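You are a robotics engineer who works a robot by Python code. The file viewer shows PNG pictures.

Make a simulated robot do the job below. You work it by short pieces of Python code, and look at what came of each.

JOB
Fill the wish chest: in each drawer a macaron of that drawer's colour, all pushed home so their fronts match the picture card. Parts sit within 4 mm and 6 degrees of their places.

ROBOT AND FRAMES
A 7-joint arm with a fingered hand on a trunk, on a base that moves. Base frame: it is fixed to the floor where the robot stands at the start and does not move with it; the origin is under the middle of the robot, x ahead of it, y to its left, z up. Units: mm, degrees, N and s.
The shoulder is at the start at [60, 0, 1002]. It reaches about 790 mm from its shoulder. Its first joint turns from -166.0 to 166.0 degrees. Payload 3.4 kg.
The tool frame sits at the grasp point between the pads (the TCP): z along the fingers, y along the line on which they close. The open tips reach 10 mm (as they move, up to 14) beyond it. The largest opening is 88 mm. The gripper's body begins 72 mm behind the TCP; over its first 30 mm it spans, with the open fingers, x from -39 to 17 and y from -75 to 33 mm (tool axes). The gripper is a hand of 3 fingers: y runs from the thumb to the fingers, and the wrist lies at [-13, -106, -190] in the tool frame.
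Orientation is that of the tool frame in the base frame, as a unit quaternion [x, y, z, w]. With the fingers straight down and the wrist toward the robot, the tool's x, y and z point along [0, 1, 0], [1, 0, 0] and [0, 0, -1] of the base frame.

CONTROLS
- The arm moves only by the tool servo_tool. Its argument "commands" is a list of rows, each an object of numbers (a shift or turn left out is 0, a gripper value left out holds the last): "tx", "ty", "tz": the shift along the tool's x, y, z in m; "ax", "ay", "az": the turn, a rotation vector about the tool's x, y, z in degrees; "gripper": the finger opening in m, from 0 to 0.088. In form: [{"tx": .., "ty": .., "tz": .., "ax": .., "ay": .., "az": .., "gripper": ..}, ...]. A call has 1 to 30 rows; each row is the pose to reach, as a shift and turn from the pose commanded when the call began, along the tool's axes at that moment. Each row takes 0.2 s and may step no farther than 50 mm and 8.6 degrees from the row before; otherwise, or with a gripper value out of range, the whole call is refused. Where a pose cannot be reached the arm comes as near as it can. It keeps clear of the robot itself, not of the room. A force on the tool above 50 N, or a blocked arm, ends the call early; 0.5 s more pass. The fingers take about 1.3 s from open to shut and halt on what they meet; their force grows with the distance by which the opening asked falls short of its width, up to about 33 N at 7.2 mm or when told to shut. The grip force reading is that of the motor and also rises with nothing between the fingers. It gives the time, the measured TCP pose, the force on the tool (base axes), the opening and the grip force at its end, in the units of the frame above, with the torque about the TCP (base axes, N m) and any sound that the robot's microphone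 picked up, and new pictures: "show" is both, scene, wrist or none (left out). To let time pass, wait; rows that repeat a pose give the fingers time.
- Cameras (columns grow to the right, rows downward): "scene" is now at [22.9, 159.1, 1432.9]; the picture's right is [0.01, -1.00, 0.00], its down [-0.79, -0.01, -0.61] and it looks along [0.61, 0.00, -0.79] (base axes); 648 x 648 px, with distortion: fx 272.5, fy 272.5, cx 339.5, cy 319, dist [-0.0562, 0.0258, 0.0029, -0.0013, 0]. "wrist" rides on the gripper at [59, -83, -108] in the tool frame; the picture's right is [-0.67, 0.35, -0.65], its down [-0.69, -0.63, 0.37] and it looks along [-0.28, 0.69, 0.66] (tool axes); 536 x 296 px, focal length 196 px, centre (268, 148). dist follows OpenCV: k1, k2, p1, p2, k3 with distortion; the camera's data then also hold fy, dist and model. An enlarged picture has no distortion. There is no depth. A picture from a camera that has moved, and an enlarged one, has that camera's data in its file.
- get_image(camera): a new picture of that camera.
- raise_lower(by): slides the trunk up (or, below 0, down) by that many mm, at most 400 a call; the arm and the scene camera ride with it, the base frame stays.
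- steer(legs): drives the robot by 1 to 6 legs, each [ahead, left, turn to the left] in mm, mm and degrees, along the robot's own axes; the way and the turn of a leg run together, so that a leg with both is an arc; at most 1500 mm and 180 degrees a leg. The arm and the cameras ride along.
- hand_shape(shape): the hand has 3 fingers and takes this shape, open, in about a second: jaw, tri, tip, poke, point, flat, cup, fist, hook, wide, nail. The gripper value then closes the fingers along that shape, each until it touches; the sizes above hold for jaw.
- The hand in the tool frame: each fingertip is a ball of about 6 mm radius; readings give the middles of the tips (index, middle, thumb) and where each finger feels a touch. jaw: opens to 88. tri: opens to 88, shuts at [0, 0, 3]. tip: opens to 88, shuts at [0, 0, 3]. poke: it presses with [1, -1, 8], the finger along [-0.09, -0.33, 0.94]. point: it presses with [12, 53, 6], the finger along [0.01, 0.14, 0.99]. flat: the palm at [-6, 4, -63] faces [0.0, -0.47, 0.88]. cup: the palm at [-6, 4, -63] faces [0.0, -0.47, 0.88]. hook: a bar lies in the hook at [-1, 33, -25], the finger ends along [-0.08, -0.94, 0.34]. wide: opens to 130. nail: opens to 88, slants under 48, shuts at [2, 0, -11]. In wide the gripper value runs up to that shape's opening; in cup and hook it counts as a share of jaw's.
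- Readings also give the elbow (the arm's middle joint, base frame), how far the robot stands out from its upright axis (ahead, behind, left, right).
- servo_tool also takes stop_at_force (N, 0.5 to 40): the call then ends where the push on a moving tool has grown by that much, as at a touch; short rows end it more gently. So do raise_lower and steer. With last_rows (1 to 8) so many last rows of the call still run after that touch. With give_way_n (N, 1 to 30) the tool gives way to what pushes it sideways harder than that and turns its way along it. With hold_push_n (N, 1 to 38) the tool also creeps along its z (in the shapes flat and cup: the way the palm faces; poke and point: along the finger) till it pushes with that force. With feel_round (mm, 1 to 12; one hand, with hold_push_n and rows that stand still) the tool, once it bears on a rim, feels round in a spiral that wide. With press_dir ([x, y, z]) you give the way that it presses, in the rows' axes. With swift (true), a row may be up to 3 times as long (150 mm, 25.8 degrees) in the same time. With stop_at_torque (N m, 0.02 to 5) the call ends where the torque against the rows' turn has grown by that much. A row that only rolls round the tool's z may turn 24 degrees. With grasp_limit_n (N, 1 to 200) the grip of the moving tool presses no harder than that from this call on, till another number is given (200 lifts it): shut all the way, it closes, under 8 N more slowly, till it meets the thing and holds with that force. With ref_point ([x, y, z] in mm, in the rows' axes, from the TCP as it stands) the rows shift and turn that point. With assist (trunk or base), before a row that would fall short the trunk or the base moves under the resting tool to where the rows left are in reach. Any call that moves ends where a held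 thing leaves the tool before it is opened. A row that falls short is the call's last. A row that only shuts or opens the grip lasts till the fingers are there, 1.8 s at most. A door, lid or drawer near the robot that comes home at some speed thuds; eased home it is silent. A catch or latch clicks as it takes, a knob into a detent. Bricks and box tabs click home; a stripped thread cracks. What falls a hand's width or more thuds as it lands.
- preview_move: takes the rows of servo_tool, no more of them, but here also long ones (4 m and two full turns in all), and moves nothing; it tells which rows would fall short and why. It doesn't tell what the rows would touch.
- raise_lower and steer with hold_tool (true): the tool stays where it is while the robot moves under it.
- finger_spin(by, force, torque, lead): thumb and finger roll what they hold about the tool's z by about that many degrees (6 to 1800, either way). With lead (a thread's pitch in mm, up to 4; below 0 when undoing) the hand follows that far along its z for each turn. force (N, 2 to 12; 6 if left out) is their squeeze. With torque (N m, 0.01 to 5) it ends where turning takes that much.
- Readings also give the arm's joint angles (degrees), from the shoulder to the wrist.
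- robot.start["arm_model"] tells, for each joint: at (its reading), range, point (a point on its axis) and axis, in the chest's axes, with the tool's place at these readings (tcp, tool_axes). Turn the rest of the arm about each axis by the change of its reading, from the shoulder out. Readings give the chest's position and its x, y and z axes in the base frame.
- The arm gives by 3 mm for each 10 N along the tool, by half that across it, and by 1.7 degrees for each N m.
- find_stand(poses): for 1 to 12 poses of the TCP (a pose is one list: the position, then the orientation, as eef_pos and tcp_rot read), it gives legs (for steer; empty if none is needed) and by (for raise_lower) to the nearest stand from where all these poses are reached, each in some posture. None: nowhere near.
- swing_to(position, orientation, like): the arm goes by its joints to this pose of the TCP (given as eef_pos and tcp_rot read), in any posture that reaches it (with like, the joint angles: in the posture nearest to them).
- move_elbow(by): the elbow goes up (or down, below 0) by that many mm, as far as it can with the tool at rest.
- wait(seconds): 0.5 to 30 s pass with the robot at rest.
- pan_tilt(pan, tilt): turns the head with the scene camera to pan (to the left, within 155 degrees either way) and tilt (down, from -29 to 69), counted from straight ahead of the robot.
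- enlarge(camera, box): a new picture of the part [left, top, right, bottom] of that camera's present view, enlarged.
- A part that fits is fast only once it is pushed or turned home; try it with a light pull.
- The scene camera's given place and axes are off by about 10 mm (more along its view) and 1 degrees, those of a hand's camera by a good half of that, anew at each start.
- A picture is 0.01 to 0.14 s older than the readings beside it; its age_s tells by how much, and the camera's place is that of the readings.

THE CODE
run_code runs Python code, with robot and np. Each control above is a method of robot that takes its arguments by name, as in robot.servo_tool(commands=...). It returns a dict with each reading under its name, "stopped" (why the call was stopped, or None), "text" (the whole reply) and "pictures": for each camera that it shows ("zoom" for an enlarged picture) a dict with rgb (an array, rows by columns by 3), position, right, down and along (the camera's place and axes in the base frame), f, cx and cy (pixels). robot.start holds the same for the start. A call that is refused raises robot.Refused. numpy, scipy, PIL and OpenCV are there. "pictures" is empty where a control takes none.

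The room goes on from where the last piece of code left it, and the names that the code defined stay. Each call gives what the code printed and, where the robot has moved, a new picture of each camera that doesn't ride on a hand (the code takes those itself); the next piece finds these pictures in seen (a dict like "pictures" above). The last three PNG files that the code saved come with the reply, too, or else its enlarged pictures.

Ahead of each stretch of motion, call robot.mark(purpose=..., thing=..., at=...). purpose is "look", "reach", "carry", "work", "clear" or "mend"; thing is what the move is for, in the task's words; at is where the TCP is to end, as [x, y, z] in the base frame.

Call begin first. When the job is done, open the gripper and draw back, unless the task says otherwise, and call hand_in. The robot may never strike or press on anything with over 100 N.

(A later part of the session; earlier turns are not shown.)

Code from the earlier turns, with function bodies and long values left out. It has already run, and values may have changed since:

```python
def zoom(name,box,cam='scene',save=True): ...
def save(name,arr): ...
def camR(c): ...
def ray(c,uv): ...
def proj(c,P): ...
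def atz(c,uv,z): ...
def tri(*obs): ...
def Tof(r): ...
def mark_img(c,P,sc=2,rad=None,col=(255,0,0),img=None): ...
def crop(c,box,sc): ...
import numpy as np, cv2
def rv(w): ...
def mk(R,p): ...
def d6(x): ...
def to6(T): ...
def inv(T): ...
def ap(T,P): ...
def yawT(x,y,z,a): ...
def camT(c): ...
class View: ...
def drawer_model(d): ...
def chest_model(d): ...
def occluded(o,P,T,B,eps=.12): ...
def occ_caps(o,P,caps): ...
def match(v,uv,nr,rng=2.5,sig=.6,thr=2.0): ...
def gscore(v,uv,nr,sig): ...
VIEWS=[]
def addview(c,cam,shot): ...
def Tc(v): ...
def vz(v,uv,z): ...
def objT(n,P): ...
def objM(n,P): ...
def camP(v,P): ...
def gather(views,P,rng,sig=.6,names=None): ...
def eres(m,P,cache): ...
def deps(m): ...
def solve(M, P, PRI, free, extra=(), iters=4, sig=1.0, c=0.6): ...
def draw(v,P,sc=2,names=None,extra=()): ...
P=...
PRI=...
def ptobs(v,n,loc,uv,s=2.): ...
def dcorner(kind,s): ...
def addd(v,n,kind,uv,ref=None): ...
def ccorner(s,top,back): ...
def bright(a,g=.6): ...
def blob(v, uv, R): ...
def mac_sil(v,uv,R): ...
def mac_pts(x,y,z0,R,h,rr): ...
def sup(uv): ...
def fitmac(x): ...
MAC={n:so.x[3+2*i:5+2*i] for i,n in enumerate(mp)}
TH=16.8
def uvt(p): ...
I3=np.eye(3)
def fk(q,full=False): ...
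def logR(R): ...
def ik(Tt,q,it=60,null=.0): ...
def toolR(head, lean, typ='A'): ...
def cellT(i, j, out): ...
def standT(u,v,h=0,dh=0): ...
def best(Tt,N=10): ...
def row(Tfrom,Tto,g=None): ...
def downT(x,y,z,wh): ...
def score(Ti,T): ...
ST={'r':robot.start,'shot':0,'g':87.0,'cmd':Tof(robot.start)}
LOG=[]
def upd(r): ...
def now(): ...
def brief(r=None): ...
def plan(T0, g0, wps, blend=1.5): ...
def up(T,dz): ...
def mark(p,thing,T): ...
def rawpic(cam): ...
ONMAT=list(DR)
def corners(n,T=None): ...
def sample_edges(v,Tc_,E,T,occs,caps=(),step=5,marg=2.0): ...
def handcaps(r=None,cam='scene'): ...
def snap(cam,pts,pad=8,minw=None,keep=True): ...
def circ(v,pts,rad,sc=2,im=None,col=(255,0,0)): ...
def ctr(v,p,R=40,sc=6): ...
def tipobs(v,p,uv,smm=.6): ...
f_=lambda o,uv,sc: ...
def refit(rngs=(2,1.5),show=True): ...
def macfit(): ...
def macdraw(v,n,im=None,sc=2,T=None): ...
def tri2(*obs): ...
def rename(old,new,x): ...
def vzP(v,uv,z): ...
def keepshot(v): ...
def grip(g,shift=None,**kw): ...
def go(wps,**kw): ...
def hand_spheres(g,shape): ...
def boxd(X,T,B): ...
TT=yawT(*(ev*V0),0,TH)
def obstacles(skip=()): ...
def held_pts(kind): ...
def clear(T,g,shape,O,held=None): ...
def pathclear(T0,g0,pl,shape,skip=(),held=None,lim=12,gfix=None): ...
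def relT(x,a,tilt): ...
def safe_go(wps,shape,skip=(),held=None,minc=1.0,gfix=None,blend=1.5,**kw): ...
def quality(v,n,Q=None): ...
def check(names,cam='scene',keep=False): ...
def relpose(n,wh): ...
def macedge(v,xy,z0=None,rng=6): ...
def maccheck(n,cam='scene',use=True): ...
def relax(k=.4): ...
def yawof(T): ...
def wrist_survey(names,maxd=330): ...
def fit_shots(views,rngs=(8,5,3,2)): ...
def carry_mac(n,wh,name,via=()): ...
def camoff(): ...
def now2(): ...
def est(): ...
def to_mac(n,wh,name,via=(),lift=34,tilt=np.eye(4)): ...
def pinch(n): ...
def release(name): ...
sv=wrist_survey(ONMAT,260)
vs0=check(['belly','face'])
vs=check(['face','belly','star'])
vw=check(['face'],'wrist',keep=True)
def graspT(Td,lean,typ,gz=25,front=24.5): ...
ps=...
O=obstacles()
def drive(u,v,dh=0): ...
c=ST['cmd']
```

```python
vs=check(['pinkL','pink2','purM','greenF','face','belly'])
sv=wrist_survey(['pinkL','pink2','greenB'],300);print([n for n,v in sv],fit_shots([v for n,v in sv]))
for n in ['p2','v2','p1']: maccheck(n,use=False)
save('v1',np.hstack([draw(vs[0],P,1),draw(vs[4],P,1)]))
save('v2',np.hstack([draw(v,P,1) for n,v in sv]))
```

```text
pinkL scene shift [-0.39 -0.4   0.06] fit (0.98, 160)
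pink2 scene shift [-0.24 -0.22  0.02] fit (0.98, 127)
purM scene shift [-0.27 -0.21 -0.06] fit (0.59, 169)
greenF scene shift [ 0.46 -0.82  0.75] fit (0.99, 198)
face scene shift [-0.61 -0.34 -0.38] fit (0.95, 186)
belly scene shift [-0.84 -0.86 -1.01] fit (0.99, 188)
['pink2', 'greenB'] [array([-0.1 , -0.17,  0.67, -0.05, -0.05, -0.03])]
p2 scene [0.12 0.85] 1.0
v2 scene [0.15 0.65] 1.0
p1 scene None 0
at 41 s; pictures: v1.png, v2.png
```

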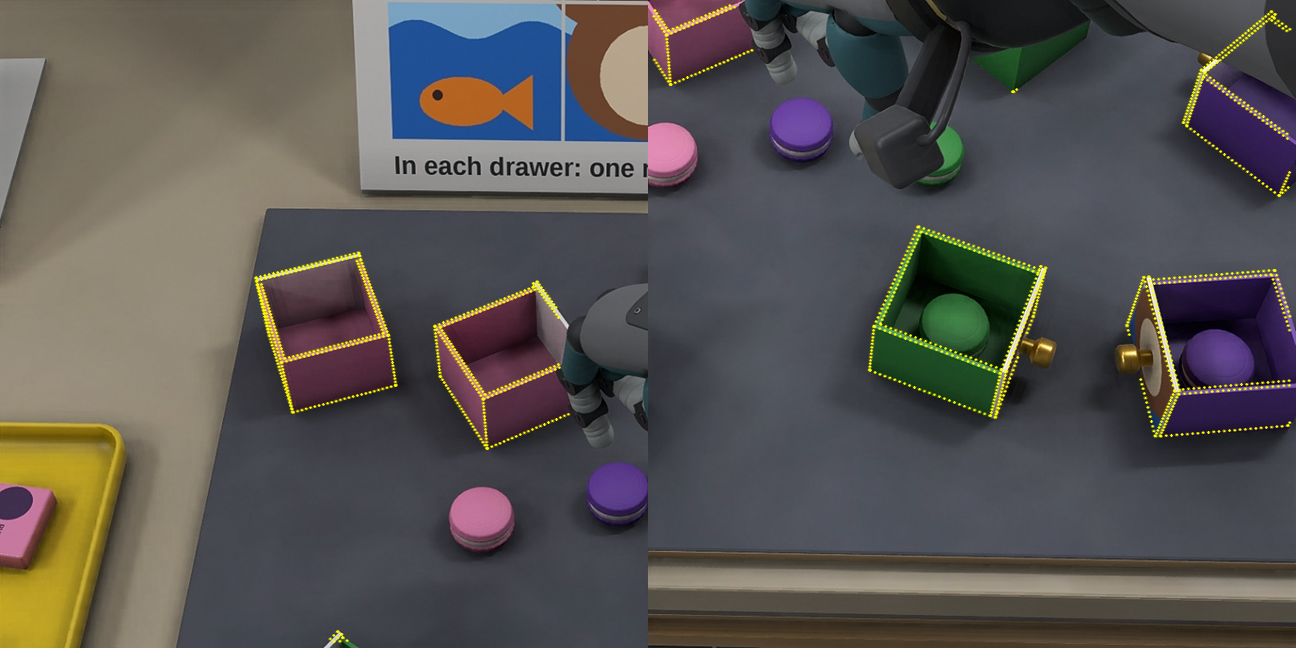

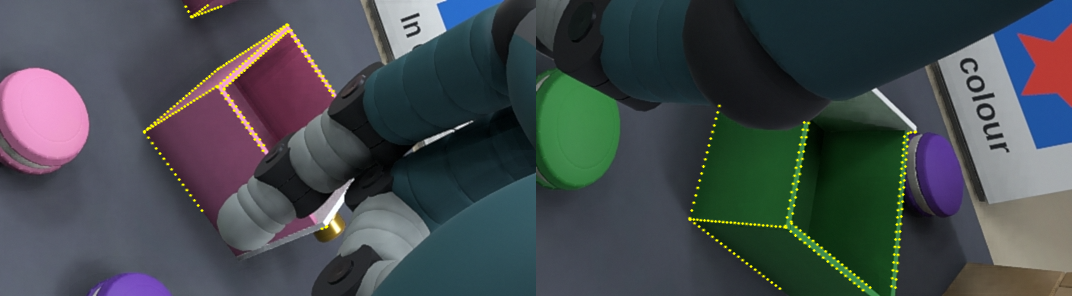

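```python
rel=[i+1 for i,L in enumerate(LOG) if i>0 and LOG[i-1]['finger_force']>3 and L['finger_force']<1];print(rel)
def filled(n,shot=None):
    shot=ST['shot'] if shot is None else shot
    rename(n,n+'+',P['d_'+n].copy())
    for v in VIEWS:
        if v.shot>=shot: v.objs=[k+'+' if k==n else k for k in v.objs]
for n,s in zip(['star','greenF','belly','face'],rel): filled(n,s)
for n in ['greenF+','face+','belly+','pinkL']: snap('scene',corners(n))
FREE=lambda:[k for k in P]
for k in P:
    if isinstance(k,str) and k.startswith('d_'): PRI.pop(k,None)
refit((3,2,1.5));ZM=P['mat'][0]
for n in ['p2','v2']: maccheck(n)
def to_mac(n,wh,name,via=(),lift=34,tilt=np.eye(4)):
    Tg=downT(*MAC[n],ZM+12.6,wh)@tilt;c=ST['cmd'];mark('reach',name,Tg)
    w=([(up(c,14),ST['g'],14),(up(c,lift),ST['g'],30)] if lift else [])+list(via)+[(up(Tg,62),44,45),(up(Tg,20),44,24)]
    c2=pathclear(up(Tg,20),44,[(up(Tg,10),44),(Tg,42)],'tip',skip=[n,'table']);print('descent',c2);assert all(v[0]>3 for v in c2.values())
    safe_go(w,'tip',minc=0.2);ST['Tg']=Tg
def relpose(n,wh):
    x=P['d_'+n];a=min([x[2]+k for k in (42.4,-42.4,137.6,222.4)],key=lambda a:abs((a-wh+180)%360-180));return downT(x[0],x[1],ZM+42.3,a)
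to_mac('p2',248,'pink macaron',lift=0)
sv=wrist_survey(['pinkL','pink2'],260);print([n for n,v in sv])
pinch('p2');carry_mac('pinkL',259,'pink macaron')
vs=check(['pinkL']);vw=check(['pinkL'],'wrist',keep=True)
save('v1',np.vstack([draw(vs[0],P,1)[100:550,50:586],draw(vw[0],P,1)]))
```

```text
[6, 10, 14, 18]
12210 0.15412415924822082 tips [ 0.08  0.92  0.42  1.74 -0.04  0.19 -0.01  0.69  0.84 -0.24]
cal_scene [ 8.82  3.12 14.4   0.15 -0.39 -0.31] [0.43 0.47 0.57 0.04 0.04 0.06]
cal_wrist [-2.74 -3.96  3.96 -0.01  0.31  0.45] [0.35 0.32 0.52 0.04 0.04 0.04]
mat [809.39  -0.01   0.  ] [0.65 0.02 0.01]
ddim [52.45 53.85 37.29  1.95 52.3   2.06  0.08 40.26] [0.04 0.05 0.04 0.01 0.05 0.02 0.06 0.05]
cdim [53.76 41.84  3.25  3.16 59.93  2.89] [0.07 0.05 0.06 0.04 0.17 0.07]
chest [691.63  -4.44 852.26 196.71  -0.     0.02] [0.51 0.42 0.64 0.06 0.02 0.04]
d_pinkL [553.81 392.36  37.1 ] [0.45 0.43 0.1 ]
d_pink2 [562.03 298.68 -43.36] [0.42 0.39 0.09]
d_greenF [351.7  292.56  70.8 ] [0.32 0.29 0.08]
d_greenB [606.92 149.1   59.05] [0.43 0.38 0.08]
d_face [429.14 135.67 -95.42] [0.32 0.27 0.06]
d_purM [585.12  20.53  59.93] [0.43 0.35 0.07]
d_rain [ 648.85  -61.86 -176.95] [0.49 0.4  0.09]
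d_belly [447.62  28.01 112.88] [0.34 0.27 0.06]
d_pinkR [506.97 -71.48 -96.12] [0.4  0.32 0.08]
d_star [566.01 -86.38 -96.36] [0.45 0.36 0.17]
d_star+ [566.54 -86.01 -94.85] [0.8  0.64 1.47]
d_greenF+ [352.35 292.21  71.63] [0.31 0.29 0.07]
d_belly+ [446.97  27.45 111.84] [0.34 0.28 0.1 ]
d_face+ [428.67 135.63 -95.84] [0.32 0.27 0.1 ]
shots [0.28 0.23 0.31 0.04 0.04 0.05]
p2 scene [0.53 2.14] 1.0
v2 scene [0.7  1.86] 1.0
descent {}
clear {'p2': (10.1, 'f', 5)}
6 rows; err [-1.08 -0.78 -0.89  0.16  0.2  -0.15]  vs tracked [ 0.71 -1.13  0.89 -0.07  0.25  0.15]
t 42.4 pos [478.1, 283.4, 841.1] F [-0.4, -0.5, 0.5] w 42.8 gf 0.1 q [0.6, 21.8, 21.3, 116.2, 46.3, 16.7, -75.2] stop None
    fingertips: [[0.3, 27.5, 2.9], [-6.9, -2.6, -40.4], [-0.2, -27.8, 1.0]]
    joints allow a turn about the tool's z of: [20.0, -160.0]
[]
p2 wrist [-0.12  0.16] 0.78
err [-0.85  0.89 -1.51 -0.2   0.16 -0.21]
t 44.9 pos [480.4, 285.4, 823.5] F [-0.4, -1.2, 0.4] w 24.2 gf 5.1 q [3.1, 25.6, 24.1, 115.9, 48.2, 13.9, -79.7] stop None
    mean force: [0.03, 0.27, 0.27]
    fingertips: [[-0.2, 17.6, 3.3], [-7.5, -2.7, -44.7], [0.6, -20.4, 2.7]]
    touch: [[0.1, 14.0, 4.1], -, [0.8, -15.1, 3.1]]
    joints allow a turn about the tool's z of: [20.0, -160.0]
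clear {'pinkL': (4.2, 'f', 9)}
10 rows; err [ 1.39  0.14 -0.19 -0.1   0.12 -0.17]  vs tracked [-1.34  0.4   0.19  0.12  0.1   0.17]
t 47.3 pos [555.2, 392.5, 851.5] F [0.0, 0.5, 0.0] w 23.9 gf 4.4 q [-14.6, 47.1, 11.9, 71.5, 26.0, 36.4, -59.5] stop None
    fingertips: [[-0.2, 17.6, 3.3], [-7.0, -2.1, -48.2], [0.6, -20.4, 2.7]]
    touch: [[0.5, 14.2, 4.1], -, [1.3, -15.7, 2.3]]
    joints allow a turn about the tool's z of: [120.0, -40.0]
clearance at release {'pinkL': (np.float64(1.7129812705856367), np.str_('f'))}
pinkL scene shift [-0.53 -0.83  0.12] fit (0.93, 117)
pinkL wrist shift [ 0.92  0.07 -0.14] fit (0.75, 153)
at 47 s; pictures: scene, v1.png
```

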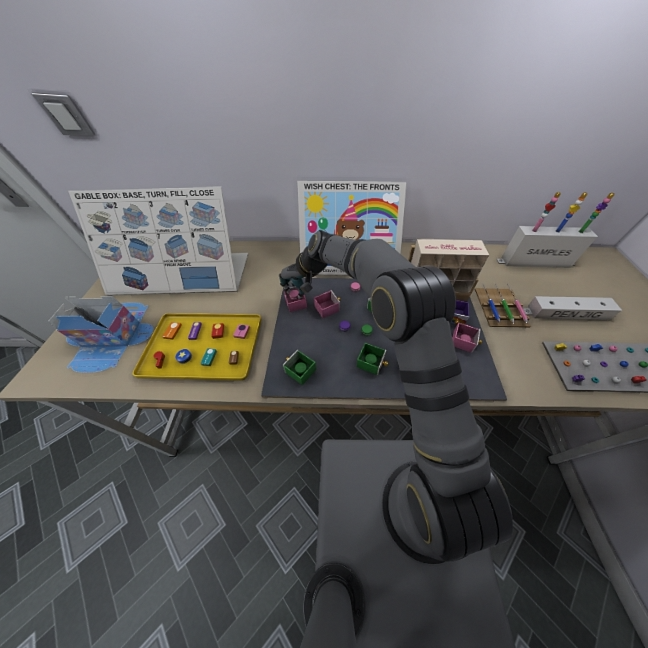

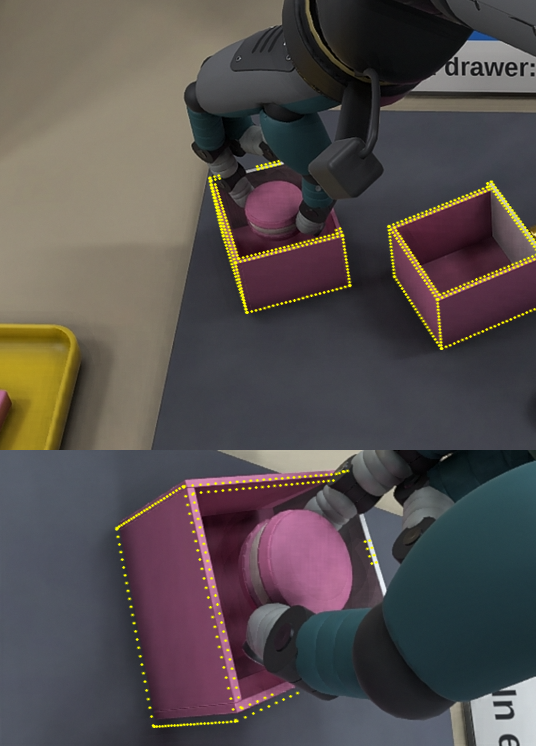

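```python
for k in PRI:
    if isinstance(k,tuple): PRI[k]=(np.zeros(6),[.5,.5,.5,.12,.12,.12])
def keepshot(v):
    k=('shot',v.cam,v.shot)
    if k not in P: P[k]=np.zeros(6)
    PRI[k]=(np.zeros(6),[.5,.5,.5,.12,.12,.12])
maccheck('p1');check(['pink2']);maccheck('g1')
release('pink macaron');filled('pinkL')
to_mac('p1',228,'pink macaron')
sv=wrist_survey(['pink2','pinkL+'],260);print([n for n,v in sv])
w=rawpic('wrist')
save('v1',np.vstack([cv2.resize(w['rgb'],None,fx=2,fy=2,interpolation=cv2.INTER_CUBIC)]))
if sv: save('v2',np.hstack([draw(v,P,1) for n,v in sv]))
```

```text
p1 scene [0.65 1.68] 1.0
pink2 scene shift [-0.38 -0.67 -0.04] fit (1.0, 162)
g1 scene [0.44 1.12] 1.0
t 48.5 pos [555.2, 392.4, 851.7] F [-0.7, 0.3, -0.2] w 30.8 gf 0.0 q [-14.5, 47.0, 11.9, 71.5, 26.0, 36.3, -59.5] stop None
    mean force: [0.08, 0.01, -0.21]
    fingertips: [[-0.1, 22.2, 4.2], [-6.6, -2.9, -41.7], [0.3, -23.0, 3.3]]
    joints allow a turn about the tool's z of: [120.0, -40.0]
descent {}
clear {'pinkL+': (3.0, 'f', 0), 'p1': (9.6, 'f', 9)}
10 rows; err [ 1.69  0.55 -0.39 -0.3  -0.13  0.06]  vs tracked [-0.89  1.54  0.39  0.13 -0.3  -0.06]
t 51.0 pos [665.9, 241.0, 841.6] F [-0.5, 0.6, 0.1] w 42.6 gf 0.1 q [-4.2, 43.0, 1.8, 79.5, 31.7, 27.1, -50.7] stop None
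    fingertips: [[0.4, 29.0, 4.2], [-6.7, -3.1, -39.9], [0.1, -29.1, 3.3]]
    joints allow a turn about the tool's z of: [110.0, -50.0]
['pink2']
at 51 s; pictures: scene, v1.png, v2.png
```

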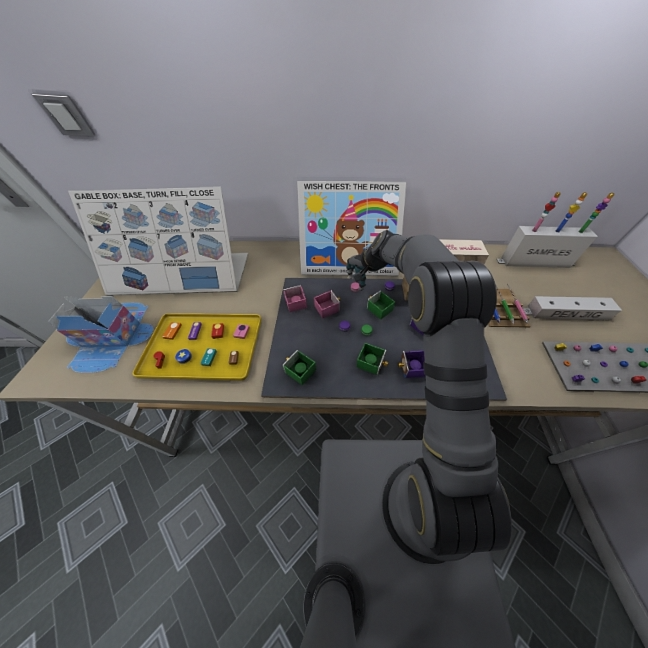

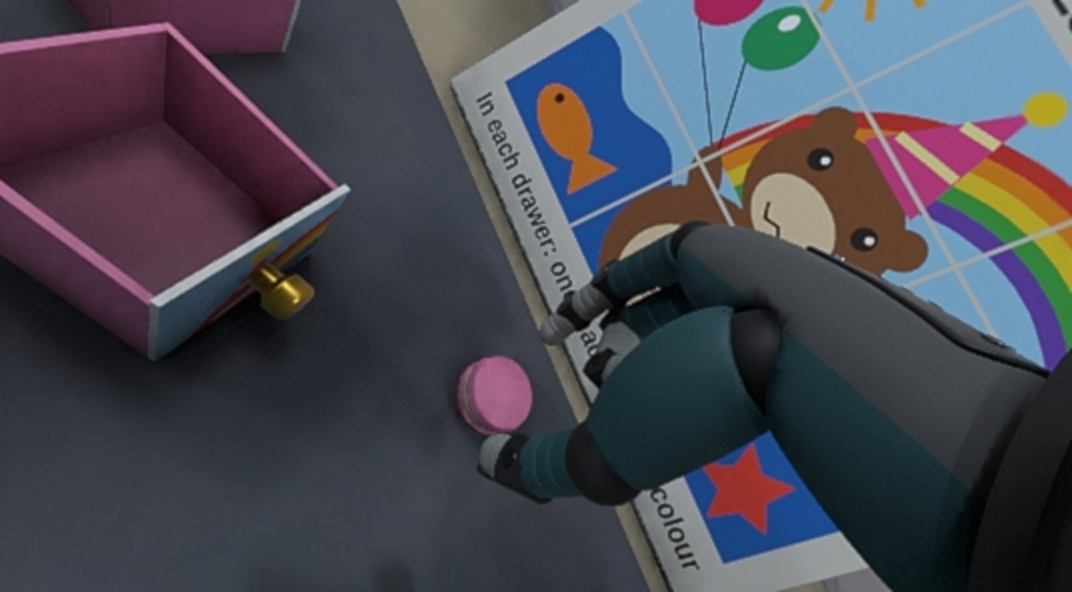

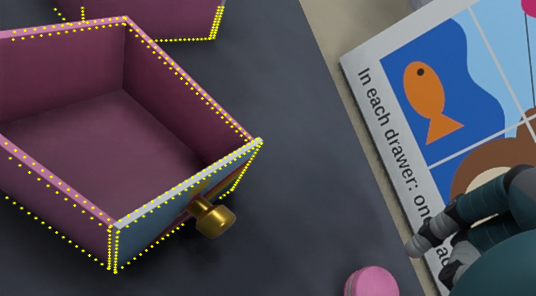

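```python
pinch('p1');carry_mac('pink2',179,'pink macaron')
vs=check(['pink2']);vw=check(['pink2'],'wrist',keep=True)
save('v1',np.vstack([draw(vs[0],P,1)[100:550,50:586],draw(vw[0],P,1)]))
maccheck('v2');check(['purM'])
```

```text
p1 wrist [0.73 1.13] 0.82
err [ 0.16 -0.19 -1.91 -0.07  0.15 -0.06]
t 53.1 pos [665.1, 242.0, 823.9] F [0.8, 0.4, 0.8] w 22.9 gf 4.5 q [-3.0, 45.1, 3.6, 79.7, 32.7, 24.8, -52.6] stop None
    mean force: [0.04, 0.07, 0.19]
    fingertips: [[0.2, 16.0, 3.7], [-7.1, -3.7, -43.9], [0.0, -21.5, 2.1]]
    touch: [[-1.2, 13.0, 4.2], -, [-0.3, -16.5, 3.2]]
    joints allow a turn about the tool's z of: [110.0, -50.0]
clear {'pink2': (4.2, 'f', 12)}
13 rows; err [-1.43 -0.78  0.81  0.32 -0.   -0.01]  vs tracked [-0.8  -1.42 -0.81  0.    0.32  0.01]
t 56.1 pos [560.6, 297.9, 852.5] F [-0.6, 0.4, -1.5] w 21.4 gf 4.9 q [-69.3, 44.7, -52.9, 95.6, 12.7, 28.2, 42.2] stop None
    fingertips: [[0.2, 16.0, 3.7], [-7.1, -2.6, -48.4], [-0.9, -20.9, 3.6]]
    touch: [[-1.4, 12.7, 4.1], -, [-0.2, -18.1, 3.2]]
    joints allow a turn about the tool's z of: [80.0, -140.0]
clearance at release {'pink2': (np.float64(2.0497360365246156), np.str_('f'))}
pink2 scene shift [-0.44 -0.77  0.08] fit (0.51, 104)
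pink2 wrist shift [ 0.26 -0.32  0.08] fit (0.93, 148)
v2 scene [-0.24 -0.86] 0.81
purM scene shift [-0.39 -0.76 -0.04] fit (0.98, 169)
at 56 s; pictures: scene, v1.png
```

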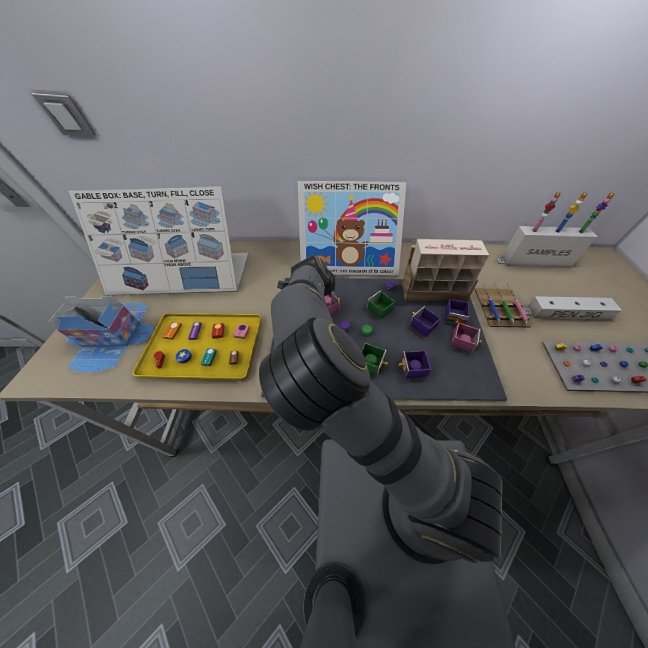

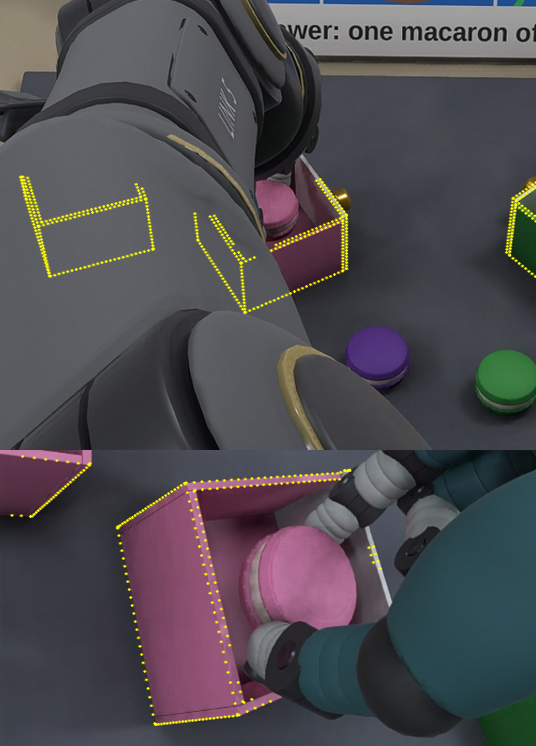

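```python
vc=snap('scene',corners('chest'),pad=4);v2_=snap('scene',np.r_[corners('rain'),corners('star+'),corners('purM')],pad=4);v3_=snap('scene',np.r_[corners('greenB'),corners('purM')],pad=4)
for v in (vc,v2_,v3_): keepshot(v);v.objs=['chest','rain','star+','purM','greenB','belly+']
refit((3,2,1.5));ZM=P['mat'][0]
for n in ['v1','g1','v2']: maccheck(n)
save('v2',draw(vc,P,2))
release('pink macaron');filled('pink2')
to_mac('v2',190,'purple macaron')
pinch('v2');carry_mac('purM',197,'purple macaron')
vs=check(['purM']);vw=check(['purM'],'wrist',keep=True)
save('v1',np.vstack([draw(vs[0],P,1)[100:550,50:586],draw(vw[0],P,1)]))
```

```text
15326 0.15041046283696263 tips [ 0.09  0.85  0.45  1.53 -0.14  0.17 -0.13  0.65  0.73 -0.29]
cal_scene [ 8.82  3.12 14.25  0.15 -0.39 -0.3 ] [0.5  0.5  0.7  0.05 0.05 0.07]
cal_wrist [-2.71 -3.95  3.77 -0.02  0.3   0.44] [0.37 0.31 0.5  0.05 0.04 0.05]
mat [809.59  -0.01  -0.  ] [0.63 0.02 0.01]
ddim [52.45 53.86 37.29  1.95 52.31  2.05  0.07 40.26] [0.04 0.04 0.04 0.01 0.05 0.02 0.06 0.04]
cdim [53.75 41.87  3.26  3.12 60.01  2.83] [0.05 0.05 0.04 0.03 0.13 0.05]
chest [691.6   -4.54 852.48 196.69   0.     0.02] [0.37 0.32 0.63 0.05 0.02 0.04]
d_pinkL [553.88 392.31  37.07] [0.34 0.3  0.09]
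d_pink2 [562.08 298.62 -43.35] [0.31 0.27 0.07]
d_greenF [351.71 292.54  70.79] [0.29 0.25 0.08]
d_greenB [606.94 149.05  59.05] [0.31 0.27 0.07]
d_face [429.13 135.63 -95.42] [0.26 0.23 0.06]
d_purM [585.11  20.45  59.91] [0.32 0.27 0.06]
d_rain [ 648.83  -61.94 -176.96] [0.37 0.32 0.07]
d_belly [447.59  27.96 112.87] [0.28 0.24 0.06]
d_pinkR [506.92 -71.55 -96.13] [0.32 0.28 0.08]
d_star [565.96 -86.45 -96.38] [0.36 0.3  0.17]
d_star+ [566.72 -85.58 -93.69] [0.36 0.31 0.17]
d_greenF+ [352.37 292.15  71.63] [0.29 0.26 0.07]
d_belly+ [446.95  27.37 111.82] [0.28 0.25 0.08]
d_face+ [428.67 135.56 -95.85] [0.27 0.23 0.1 ]
d_pinkL+ [553.84 392.23  37.01] [0.36 0.3  0.28]
shots [0.34 0.31 0.35 0.04 0.05 0.05]
v1 scene [1.5  1.92] 0.86
g1 scene [0.36 0.67] 1.0
v2 scene [0.43 0.78] 0.81
t 57.3 pos [560.7, 297.7, 852.8] F [0.0, -1.0, 0.6] w 30.9 gf 0.0 q [-69.3, 44.7, -52.8, 95.6, 12.7, 28.2, 42.2] stop None
    mean force: [-0.11, 0.03, -0.03]
    fingertips: [[0.3, 21.5, 3.0], [-7.4, -3.1, -47.0], [-1.1, -25.8, 2.9]]
    joints allow a turn about the tool's z of: [80.0, -140.0]
descent {}
clear {'pink2+': (2.6, 'f', 0), 'v2': (11.0, 'f', 6)}
7 rows; err [ 1.8   1.47  1.31  0.03 -0.32  0.07]  vs tracked [ 1.13  2.02 -1.31 -0.32 -0.03 -0.07]
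t 59.3 pos [514.2, 229.8, 843.5] F [0.0, 0.5, -0.8] w 42.0 gf 0.1 q [-74.9, 27.0, -55.1, 121.5, 5.2, 10.7, 31.3] stop None
    fingertips: [[-0.1, 27.9, 4.5], [-8.0, -3.1, -40.1], [0.7, -27.7, 2.8]]
    joints allow a turn about the tool's z of: [160.0, -10.0]
v2 wrist [-0.14 -0.23] 0.83
err [ 0.11  0.47  0.39  0.19 -0.31 -0.07]
t 61.7 pos [513.3, 228.4, 821.8] F [0.0, 0.3, 0.5] w 19.6 gf 4.8 q [-70.4, 29.5, -50.2, 121.8, 6.7, 7.6, 30.9] stop None
    mean force: [0.27, 0.13, 0.09]
    fingertips: [[0.4, 14.9, 3.8], [-8.0, -3.8, -44.2], [0.1, -21.6, 3.0]]
    touch: [[-0.4, 11.9, 3.6], -, [-0.1, -16.8, 2.7]]
    joints allow a turn about the tool's z of: [160.0, -10.0]
clear {'purM': (3.5, 'f', 11)}
12 rows; err [-1.21 -0.75 -2.39  0.2   0.28  0.06]  vs tracked [-0.35 -1.38  2.39  0.2   0.28 -0.06]
t 64.5 pos [583.9, 19.7, 849.5] F [0.3, 0.7, 0.2] w 19.9 gf 5.0 q [2.3, 14.4, -14.7, 123.6, 64.3, 14.8, -75.0] stop None
    fingertips: [[0.4, 14.9, 3.8], [-8.1, -2.9, -46.5], [0.1, -21.6, 3.0]]
    touch: [[0.6, 11.8, 4.6], -, [-0.1, -16.8, 2.7]]
    joints allow a turn about the tool's z of: [10.0, -190.0]
clearance at release {'purM': (np.float64(0.45125604461879654), np.str_('f'))}
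purM scene shift [-0.98 -0.37  0.47] fit (0.49, 75)
purM wrist shift [ 0.24 -0.47 -1.4 ] fit (0.29, 148)
at 64 s; pictures: scene, v2.png, v1.png
```

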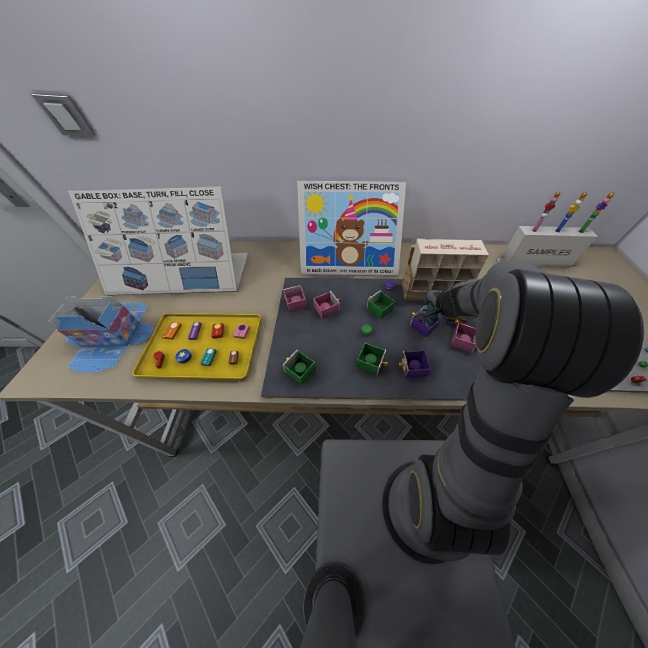

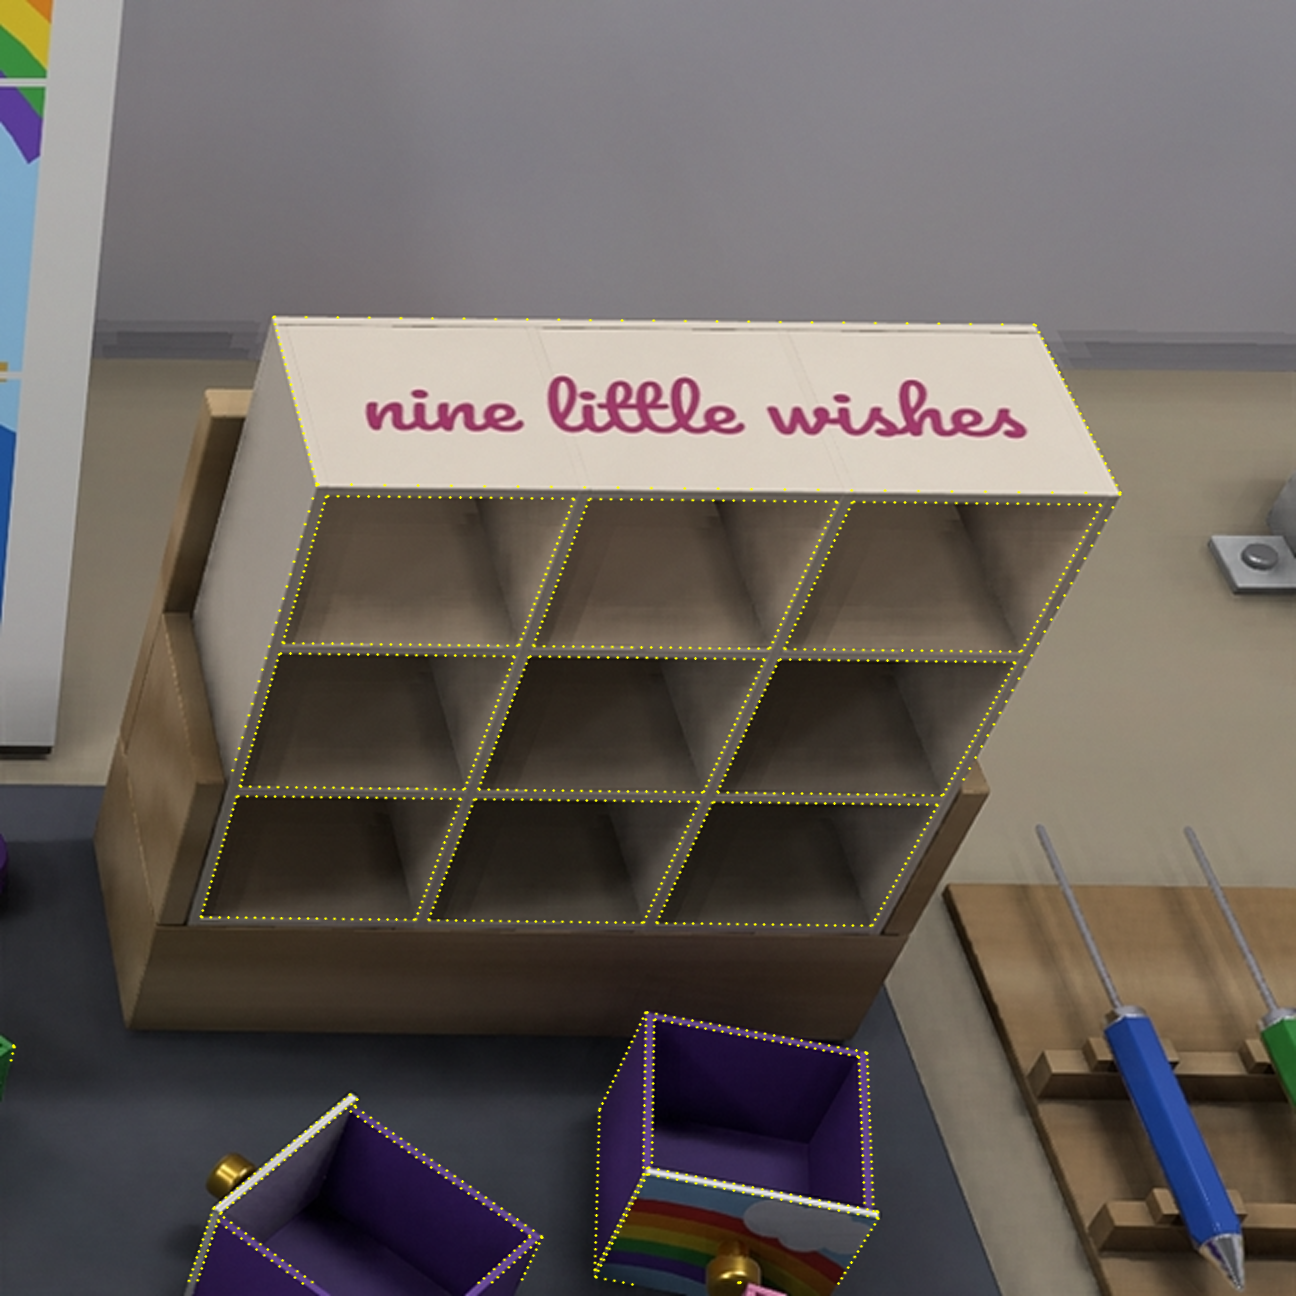

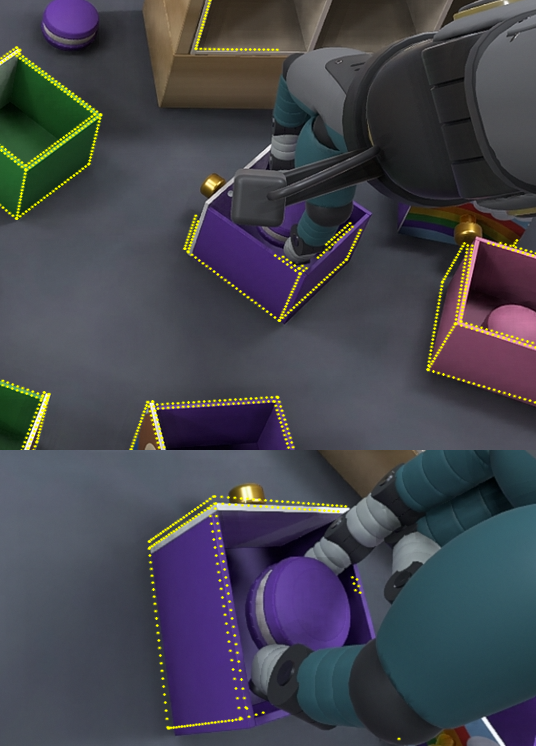

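```python
VIEWS.remove(vw[0])
mark('clear','purple macaron',up(ST['cmd'],3))
grip(32,[0,1.5,-3.2,0,0,0]);filled('purM')
def relpose(n,wh):
    x=P['d_'+n];a=min([x[2]+k for k in (42.4,-42.4,137.6,222.4)],key=lambda a:abs((a-wh+180)%360-180))
    t=np.array(ST['r']['fingertips']);return downT(x[0],x[1],ZM+43.3,a)@d6([0,-(t[0,1]+t[2,1])/2*.8,0,0,0,0])
maccheck('g1');check(['greenB'])
to_mac('g1',200,'green macaron')
vs0=check(['purM+'])
pinch('g1');carry_mac('greenB',197,'green macaron')
vs=check(['greenB','purM+']);vw=check(['greenB'],'wrist',keep=True)
save('v1',np.hstack([np.vstack([draw(vs[0],P,1)[100:550,50:586],draw(vw[0],P,1)]),np.vstack([draw(vs0[0],P,1)[140:513,50:586],draw(vs[1],P,1)[140:513,50:586]])]))
```

```text
t 66.0 pos [585.9, 19.6, 852.8] F [0.6, 0.2, 0.7] w 33.6 gf 0.1 q [1.5, 14.2, -15.5, 123.2, 62.3, 15.2, -72.9] stop None
    fingertips: [[0.9, 21.1, 3.2], [-8.4, -2.5, -40.9], [0.1, -23.0, 1.9]]
    joints allow a turn about the tool's z of: [10.0, -190.0]
g1 scene [-0.52 -0.81] 1.0
greenB scene shift [-0.44 -0.62  0.04] fit (0.99, 163)
descent {}
clear {'purM+': (3.6, 'f', 0), 'g1': (10.1, 'f', 8)}
9 rows; err [ 0.02 -1.76 -1.19 -0.19  0.13 -0.21]  vs tracked [-1.66 -0.58  1.19  0.19 -0.13  0.21]
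t 68.4 pos [516.8, 164.9, 841.0] F [-0.6, 0.1, 0.0] w 43.5 gf 0.1 q [-41.2, 12.0, -30.1, 130.6, -9.3, 2.5, 19.9] stop None
    fingertips: [[0.3, 28.4, 3.0], [-7.4, -3.1, -40.5], [-0.1, -29.5, 2.0]]
    joints allow a turn about the tool's z of: [0.0, 0.0]
purM+ scene shift [0.97 0.47 1.87] fit (0.04, 158)
g1 wrist [ 0.88 -0.13] 0.67
err [ 0.04  0.1  -1.71  0.    0.    0.21]
t 70.9 pos [518.3, 166.8, 823.9] F [-1.5, -0.6, -1.0] w 24.6 gf 5.2 q [-38.3, 15.6, -27.0, 130.5, -8.5, -0.9, 20.0] stop None
    mean force: [0.06, 0.06, 0.05]
    fingertips: [[0.5, 17.0, 3.7], [-7.4, -3.5, -44.4], [0.5, -20.0, 1.9]]
    touch: [[-0.5, 14.3, 3.1], -, [0.3, -16.6, 2.1]]
    joints allow a turn about the tool's z of: [0.0, 0.0]
clear {'greenB': (3.4, 'f', 8)}
9 rows; err [ 1.41  1.51  1.11  0.25 -0.04  0.18]  vs tracked [ 1.04  1.78 -1.11 -0.12  0.23 -0.18]
t 73.3 pos [609.5, 150.9, 854.0] F [-0.1, -0.2, 0.7] w 22.9 gf 5.1 q [-15.7, 22.4, -13.0, 111.2, 10.3, 10.1, -4.1] stop None
    fingertips: [[0.5, 17.0, 3.7], [-6.5, -3.4, -46.6], [-0.4, -20.4, 2.7]]
    touch: [[0.1, 13.9, 4.5], -, [0.4, -16.1, 3.1]]
    joints allow a turn about the tool's z of: [140.0, -140.0]
clearance at release {'greenB': (np.float64(1.115390704383823), np.str_('f'))}
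greenB scene shift [-0.5  -0.59  0.  ] fit (0.99, 109)
purM+ scene shift [-1.03 -0.04  2.18] fit (0.32, 171)
greenB wrist shift [1.27 0.68 0.12] fit (0.97, 162)
at 73 s; pictures: scene, v1.png
```

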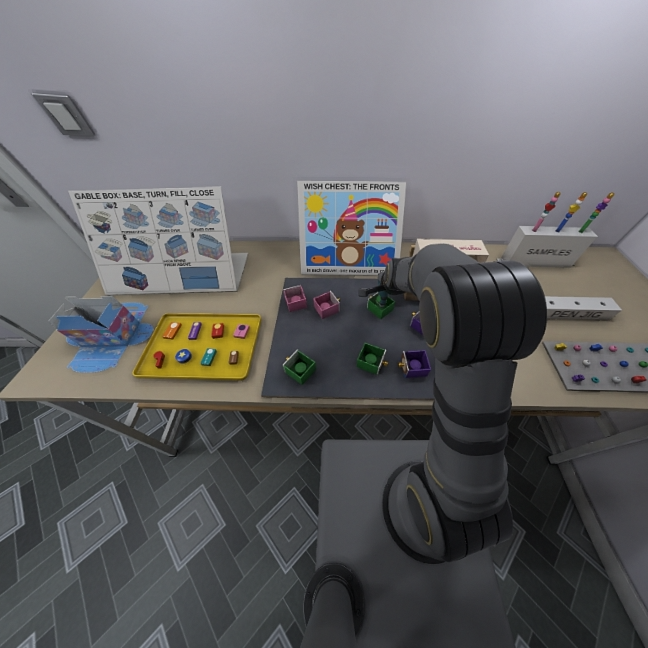

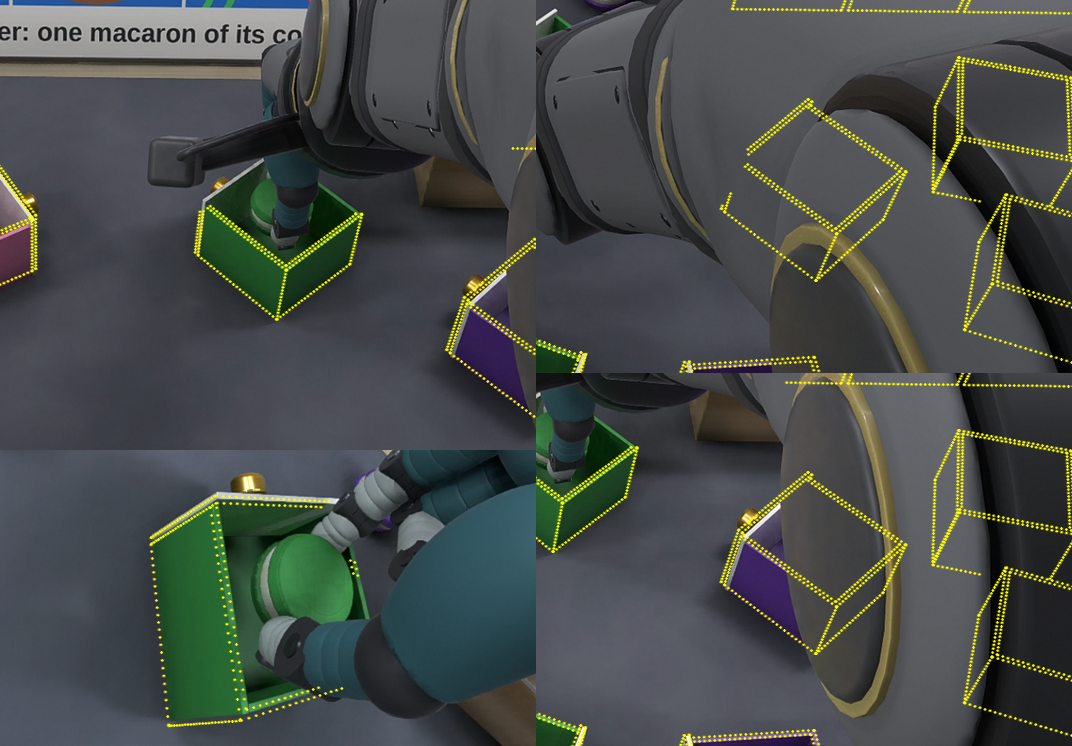

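```python
O=obstacles()
for wh in (120,140,160,180,200):
    T=downT(*MAC['v1'],ZM+12.6,wh);print(wh,{a:(round(float(b[0]),1),str(b[1])) for a,b in clear(T,44,'tip',O).items() if b[0]<40 and a not in('v1','table')})
for wh in (140,225):
    T=relpose('rain',wh);print(wh,{a:(round(float(b[0]),1),str(b[1])) for a,b in clear(T,32,'tip',O).items() if b[0]<40})
```

```text
120 {'greenB': (33.8, 'f'), 'chest': (-3.2, 'f'), 'card': (-15.6, 'c')}
140 {'greenB': (21.9, 'f'), 'chest': (2.3, 'f'), 'card': (22.5, 'f')}
160 {'greenB': (14.7, 'f'), 'chest': (4.5, 'f'), 'card': (14.2, 'f')}
180 {'greenB': (17.3, 'f'), 'chest': (9.0, 'h'), 'card': (9.2, 'f')}
200 {'greenB': (25.4, 'f'), 'chest': (-10.1, 'h'), 'card': (8.6, 'f')}
140 {'purM+': (38.6, 'f'), 'rain': (1.8, 'f'), 'star+': (32.5, 'f'), 'chest': (27.2, 'f'), 'table': (34.2, 'f'), 'pens': (28.6, 'f')}
225 {'rain': (2.4, 'f'), 'star+': (31.7, 'f'), 'chest': (20.1, 'f'), 'table': (34.2, 'f'), 'pens': (38.3, 'f')}
at 73 s; pictures: none, as the robot has not moved
```

```python
maccheck('v1')
release('green macaron');filled('greenB')
to_mac('v1',177,'purple macaron',lift=38)
sv=wrist_survey(['chest','greenB+'],300);print([n for n,v in sv])
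w=rawpic('wrist');vs=snap('scene',np.r_[ap(now(),[[0,0,20],[0,40,-80],[0,-50,-130]]),corners('chest')],keep=False)
save('v1',np.hstack([cv2.resize(w['rgb'],None,fx=648/296,fy=648/296,interpolation=cv2.INTER_CUBIC)[:,:900],vs.rgb]))
print({a:(round(float(b[0]),1),str(b[1])) for a,b in clear(ST['Tg'],44,'tip',obstacles()).items() if b[0]<40})
```

```text
v1 scene None 0
t 74.5 pos [609.3, 150.5, 853.8] F [-0.1, -0.3, -0.1] w 29.8 gf 0.0 q [-15.6, 22.4, -12.9, 111.3, 10.4, 10.1, -4.1] stop None
    mean force: [-0.19, -0.17, -0.17]
    fingertips: [[-0.1, 21.8, 3.9], [-7.0, -2.9, -41.8], [-0.3, -22.4, 2.9]]
    joints allow a turn about the tool's z of: [140.0, -140.0]
descent {'chest': (8.5, 'h', 0), 'card': (9.7, 'f', 0)}
clear {'greenB+': (2.3, 'f', 0), 'v1': (11.4, 'f', 7), 'chest': (8.5, 'h', 6), 'card': (9.7, 'f', 6)}
8 rows; err [-0.9   2.03 -0.49  0.16 -0.    0.41]  vs tracked [ 1.98 -1.    0.49  0.    0.16 -0.41]
t 76.6 pos [701.2, 143.2, 841.7] F [-0.4, -0.2, -0.1] w 41.7 gf 0.0 q [-25.6, 43.7, -30.8, 85.2, 11.4, 21.8, 18.9] stop None
    fingertips: [[0.8, 27.8, 4.6], [-7.4, -2.9, -40.1], [0.6, -27.5, 3.1]]
    joints allow a turn about the tool's z of: [70.0, -100.0]
['chest']
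{'greenB+': (16.3, 'f'), 'v1': (6.9, 'f'), 'chest': (8.5, 'h'), 'card': (9.7, 'f'), 'table': (2.6, 'f')}
at 77 s; pictures: scene, v1.png
```

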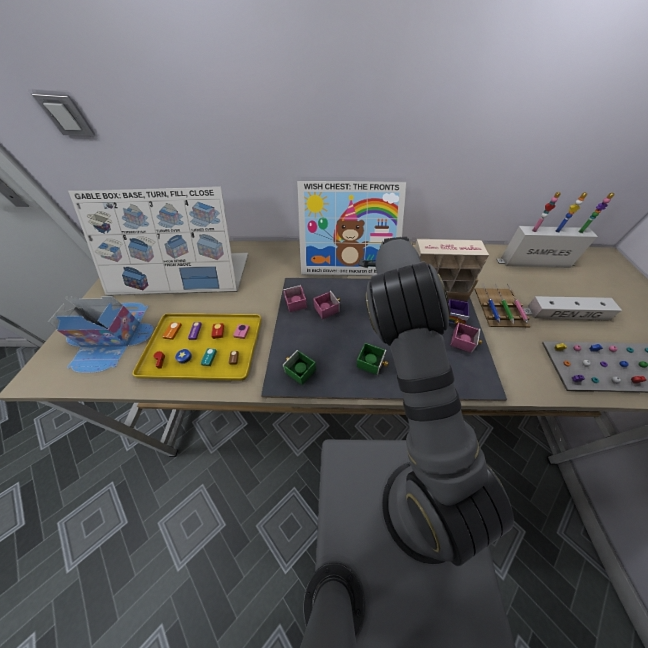

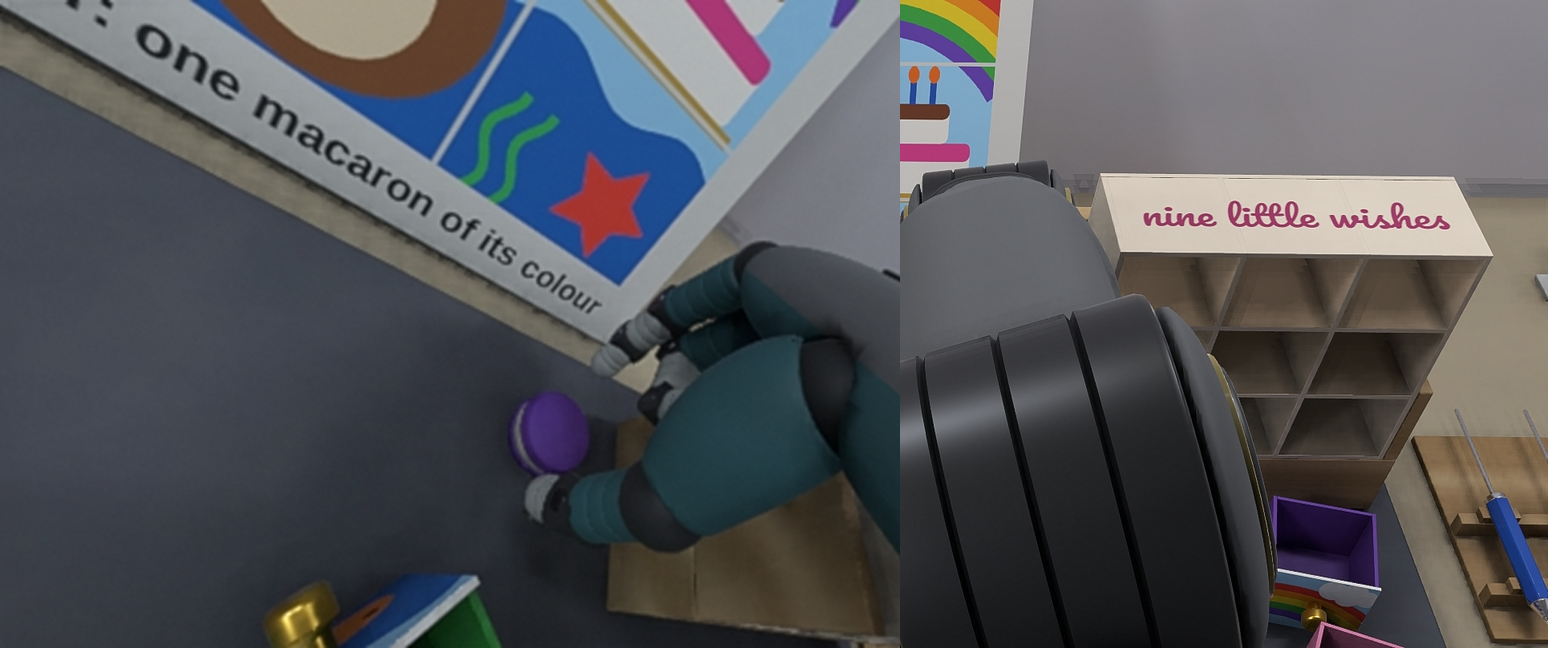

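```python
for n,v in sv: VIEWS.remove(v)
check(['rain'])
pinch('v1')
def tdown(u,v,z,wh): p=ap(TT,[v,u,0]);return downT(p[0],p[1],z,wh)
carry_mac('rain',225,'purple macaron',via=[(tdown(-50,300,ZM+76,183),None,40),(tdown(-105,240,ZM+78,198),None,45),(tdown(-190,240,ZM+76,216),None,45)])
vs=check(['rain']);vw=check(['rain'],'wrist',keep=True)
save('v1',np.vstack([draw(vs[0],P,1)[100:550,50:586],draw(vw[0],P,1)]))
w=rawpic('wrist');save('v2',cv2.resize(w['rgb'],None,fx=2,fy=2,interpolation=cv2.INTER_CUBIC))
```

```text
rain scene shift [-0.61 -0.81 -0.17] fit (0.81, 151)
v1 wrist [-0.65  0.05] 0.88
err [-0.05  0.76 -1.21  0.    0.    0.24]
t 78.7 pos [702.8, 141.1, 823.4] F [-0.1, -0.4, -0.6] w 22.2 gf 5.3 q [-25.2, 45.9, -30.3, 85.4, 11.9, 19.6, 19.6] stop None
    mean force: [0.12, 0.18, 0.02]
    fingertips: [[-0.4, 16.3, 3.8], [-7.3, -3.7, -41.2], [-0.1, -21.8, 3.9]]
    touch: [[0.3, 12.7, 4.2], -, [-1.1, -16.6, 3.5]]
    joints allow a turn about the tool's z of: [70.0, -100.0]
clear {'rain': (3.9, 'f', 13), 'chest': (8.6, 'h', 2)}
14 rows; err [-1.48 -1.43 -0.09 -0.06  0.15 -0.25]  vs tracked [ 0.05 -2.05  0.09  0.15  0.06  0.25]
t 82.5 pos [648.9, -61.8, 852.8] F [1.0, -0.1, -0.4] w 19.9 gf 5.0 q [35.3, 33.2, 4.3, 93.2, 45.1, 43.1, -91.3] stop None
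    fingertips: [[-0.4, 16.3, 3.8], [-6.5, -2.8, -47.0], [-0.1, -21.8, 3.9]]
    touch: [[-0.5, 12.8, 2.6], -, [-0.4, -16.8, 2.9]]
    joints allow a turn about the tool's z of: [180.0, -80.0]
clearance at release {'rain': (np.float64(3.3373679483908587), np.str_('f'))}
rain scene shift [-0.59 -0.71  0.01] fit (0.92, 119)
rain wrist shift [-0.51 -0.42  0.01] fit (0.89, 148)
at 83 s; pictures: scene, v1.png, v2.png
```

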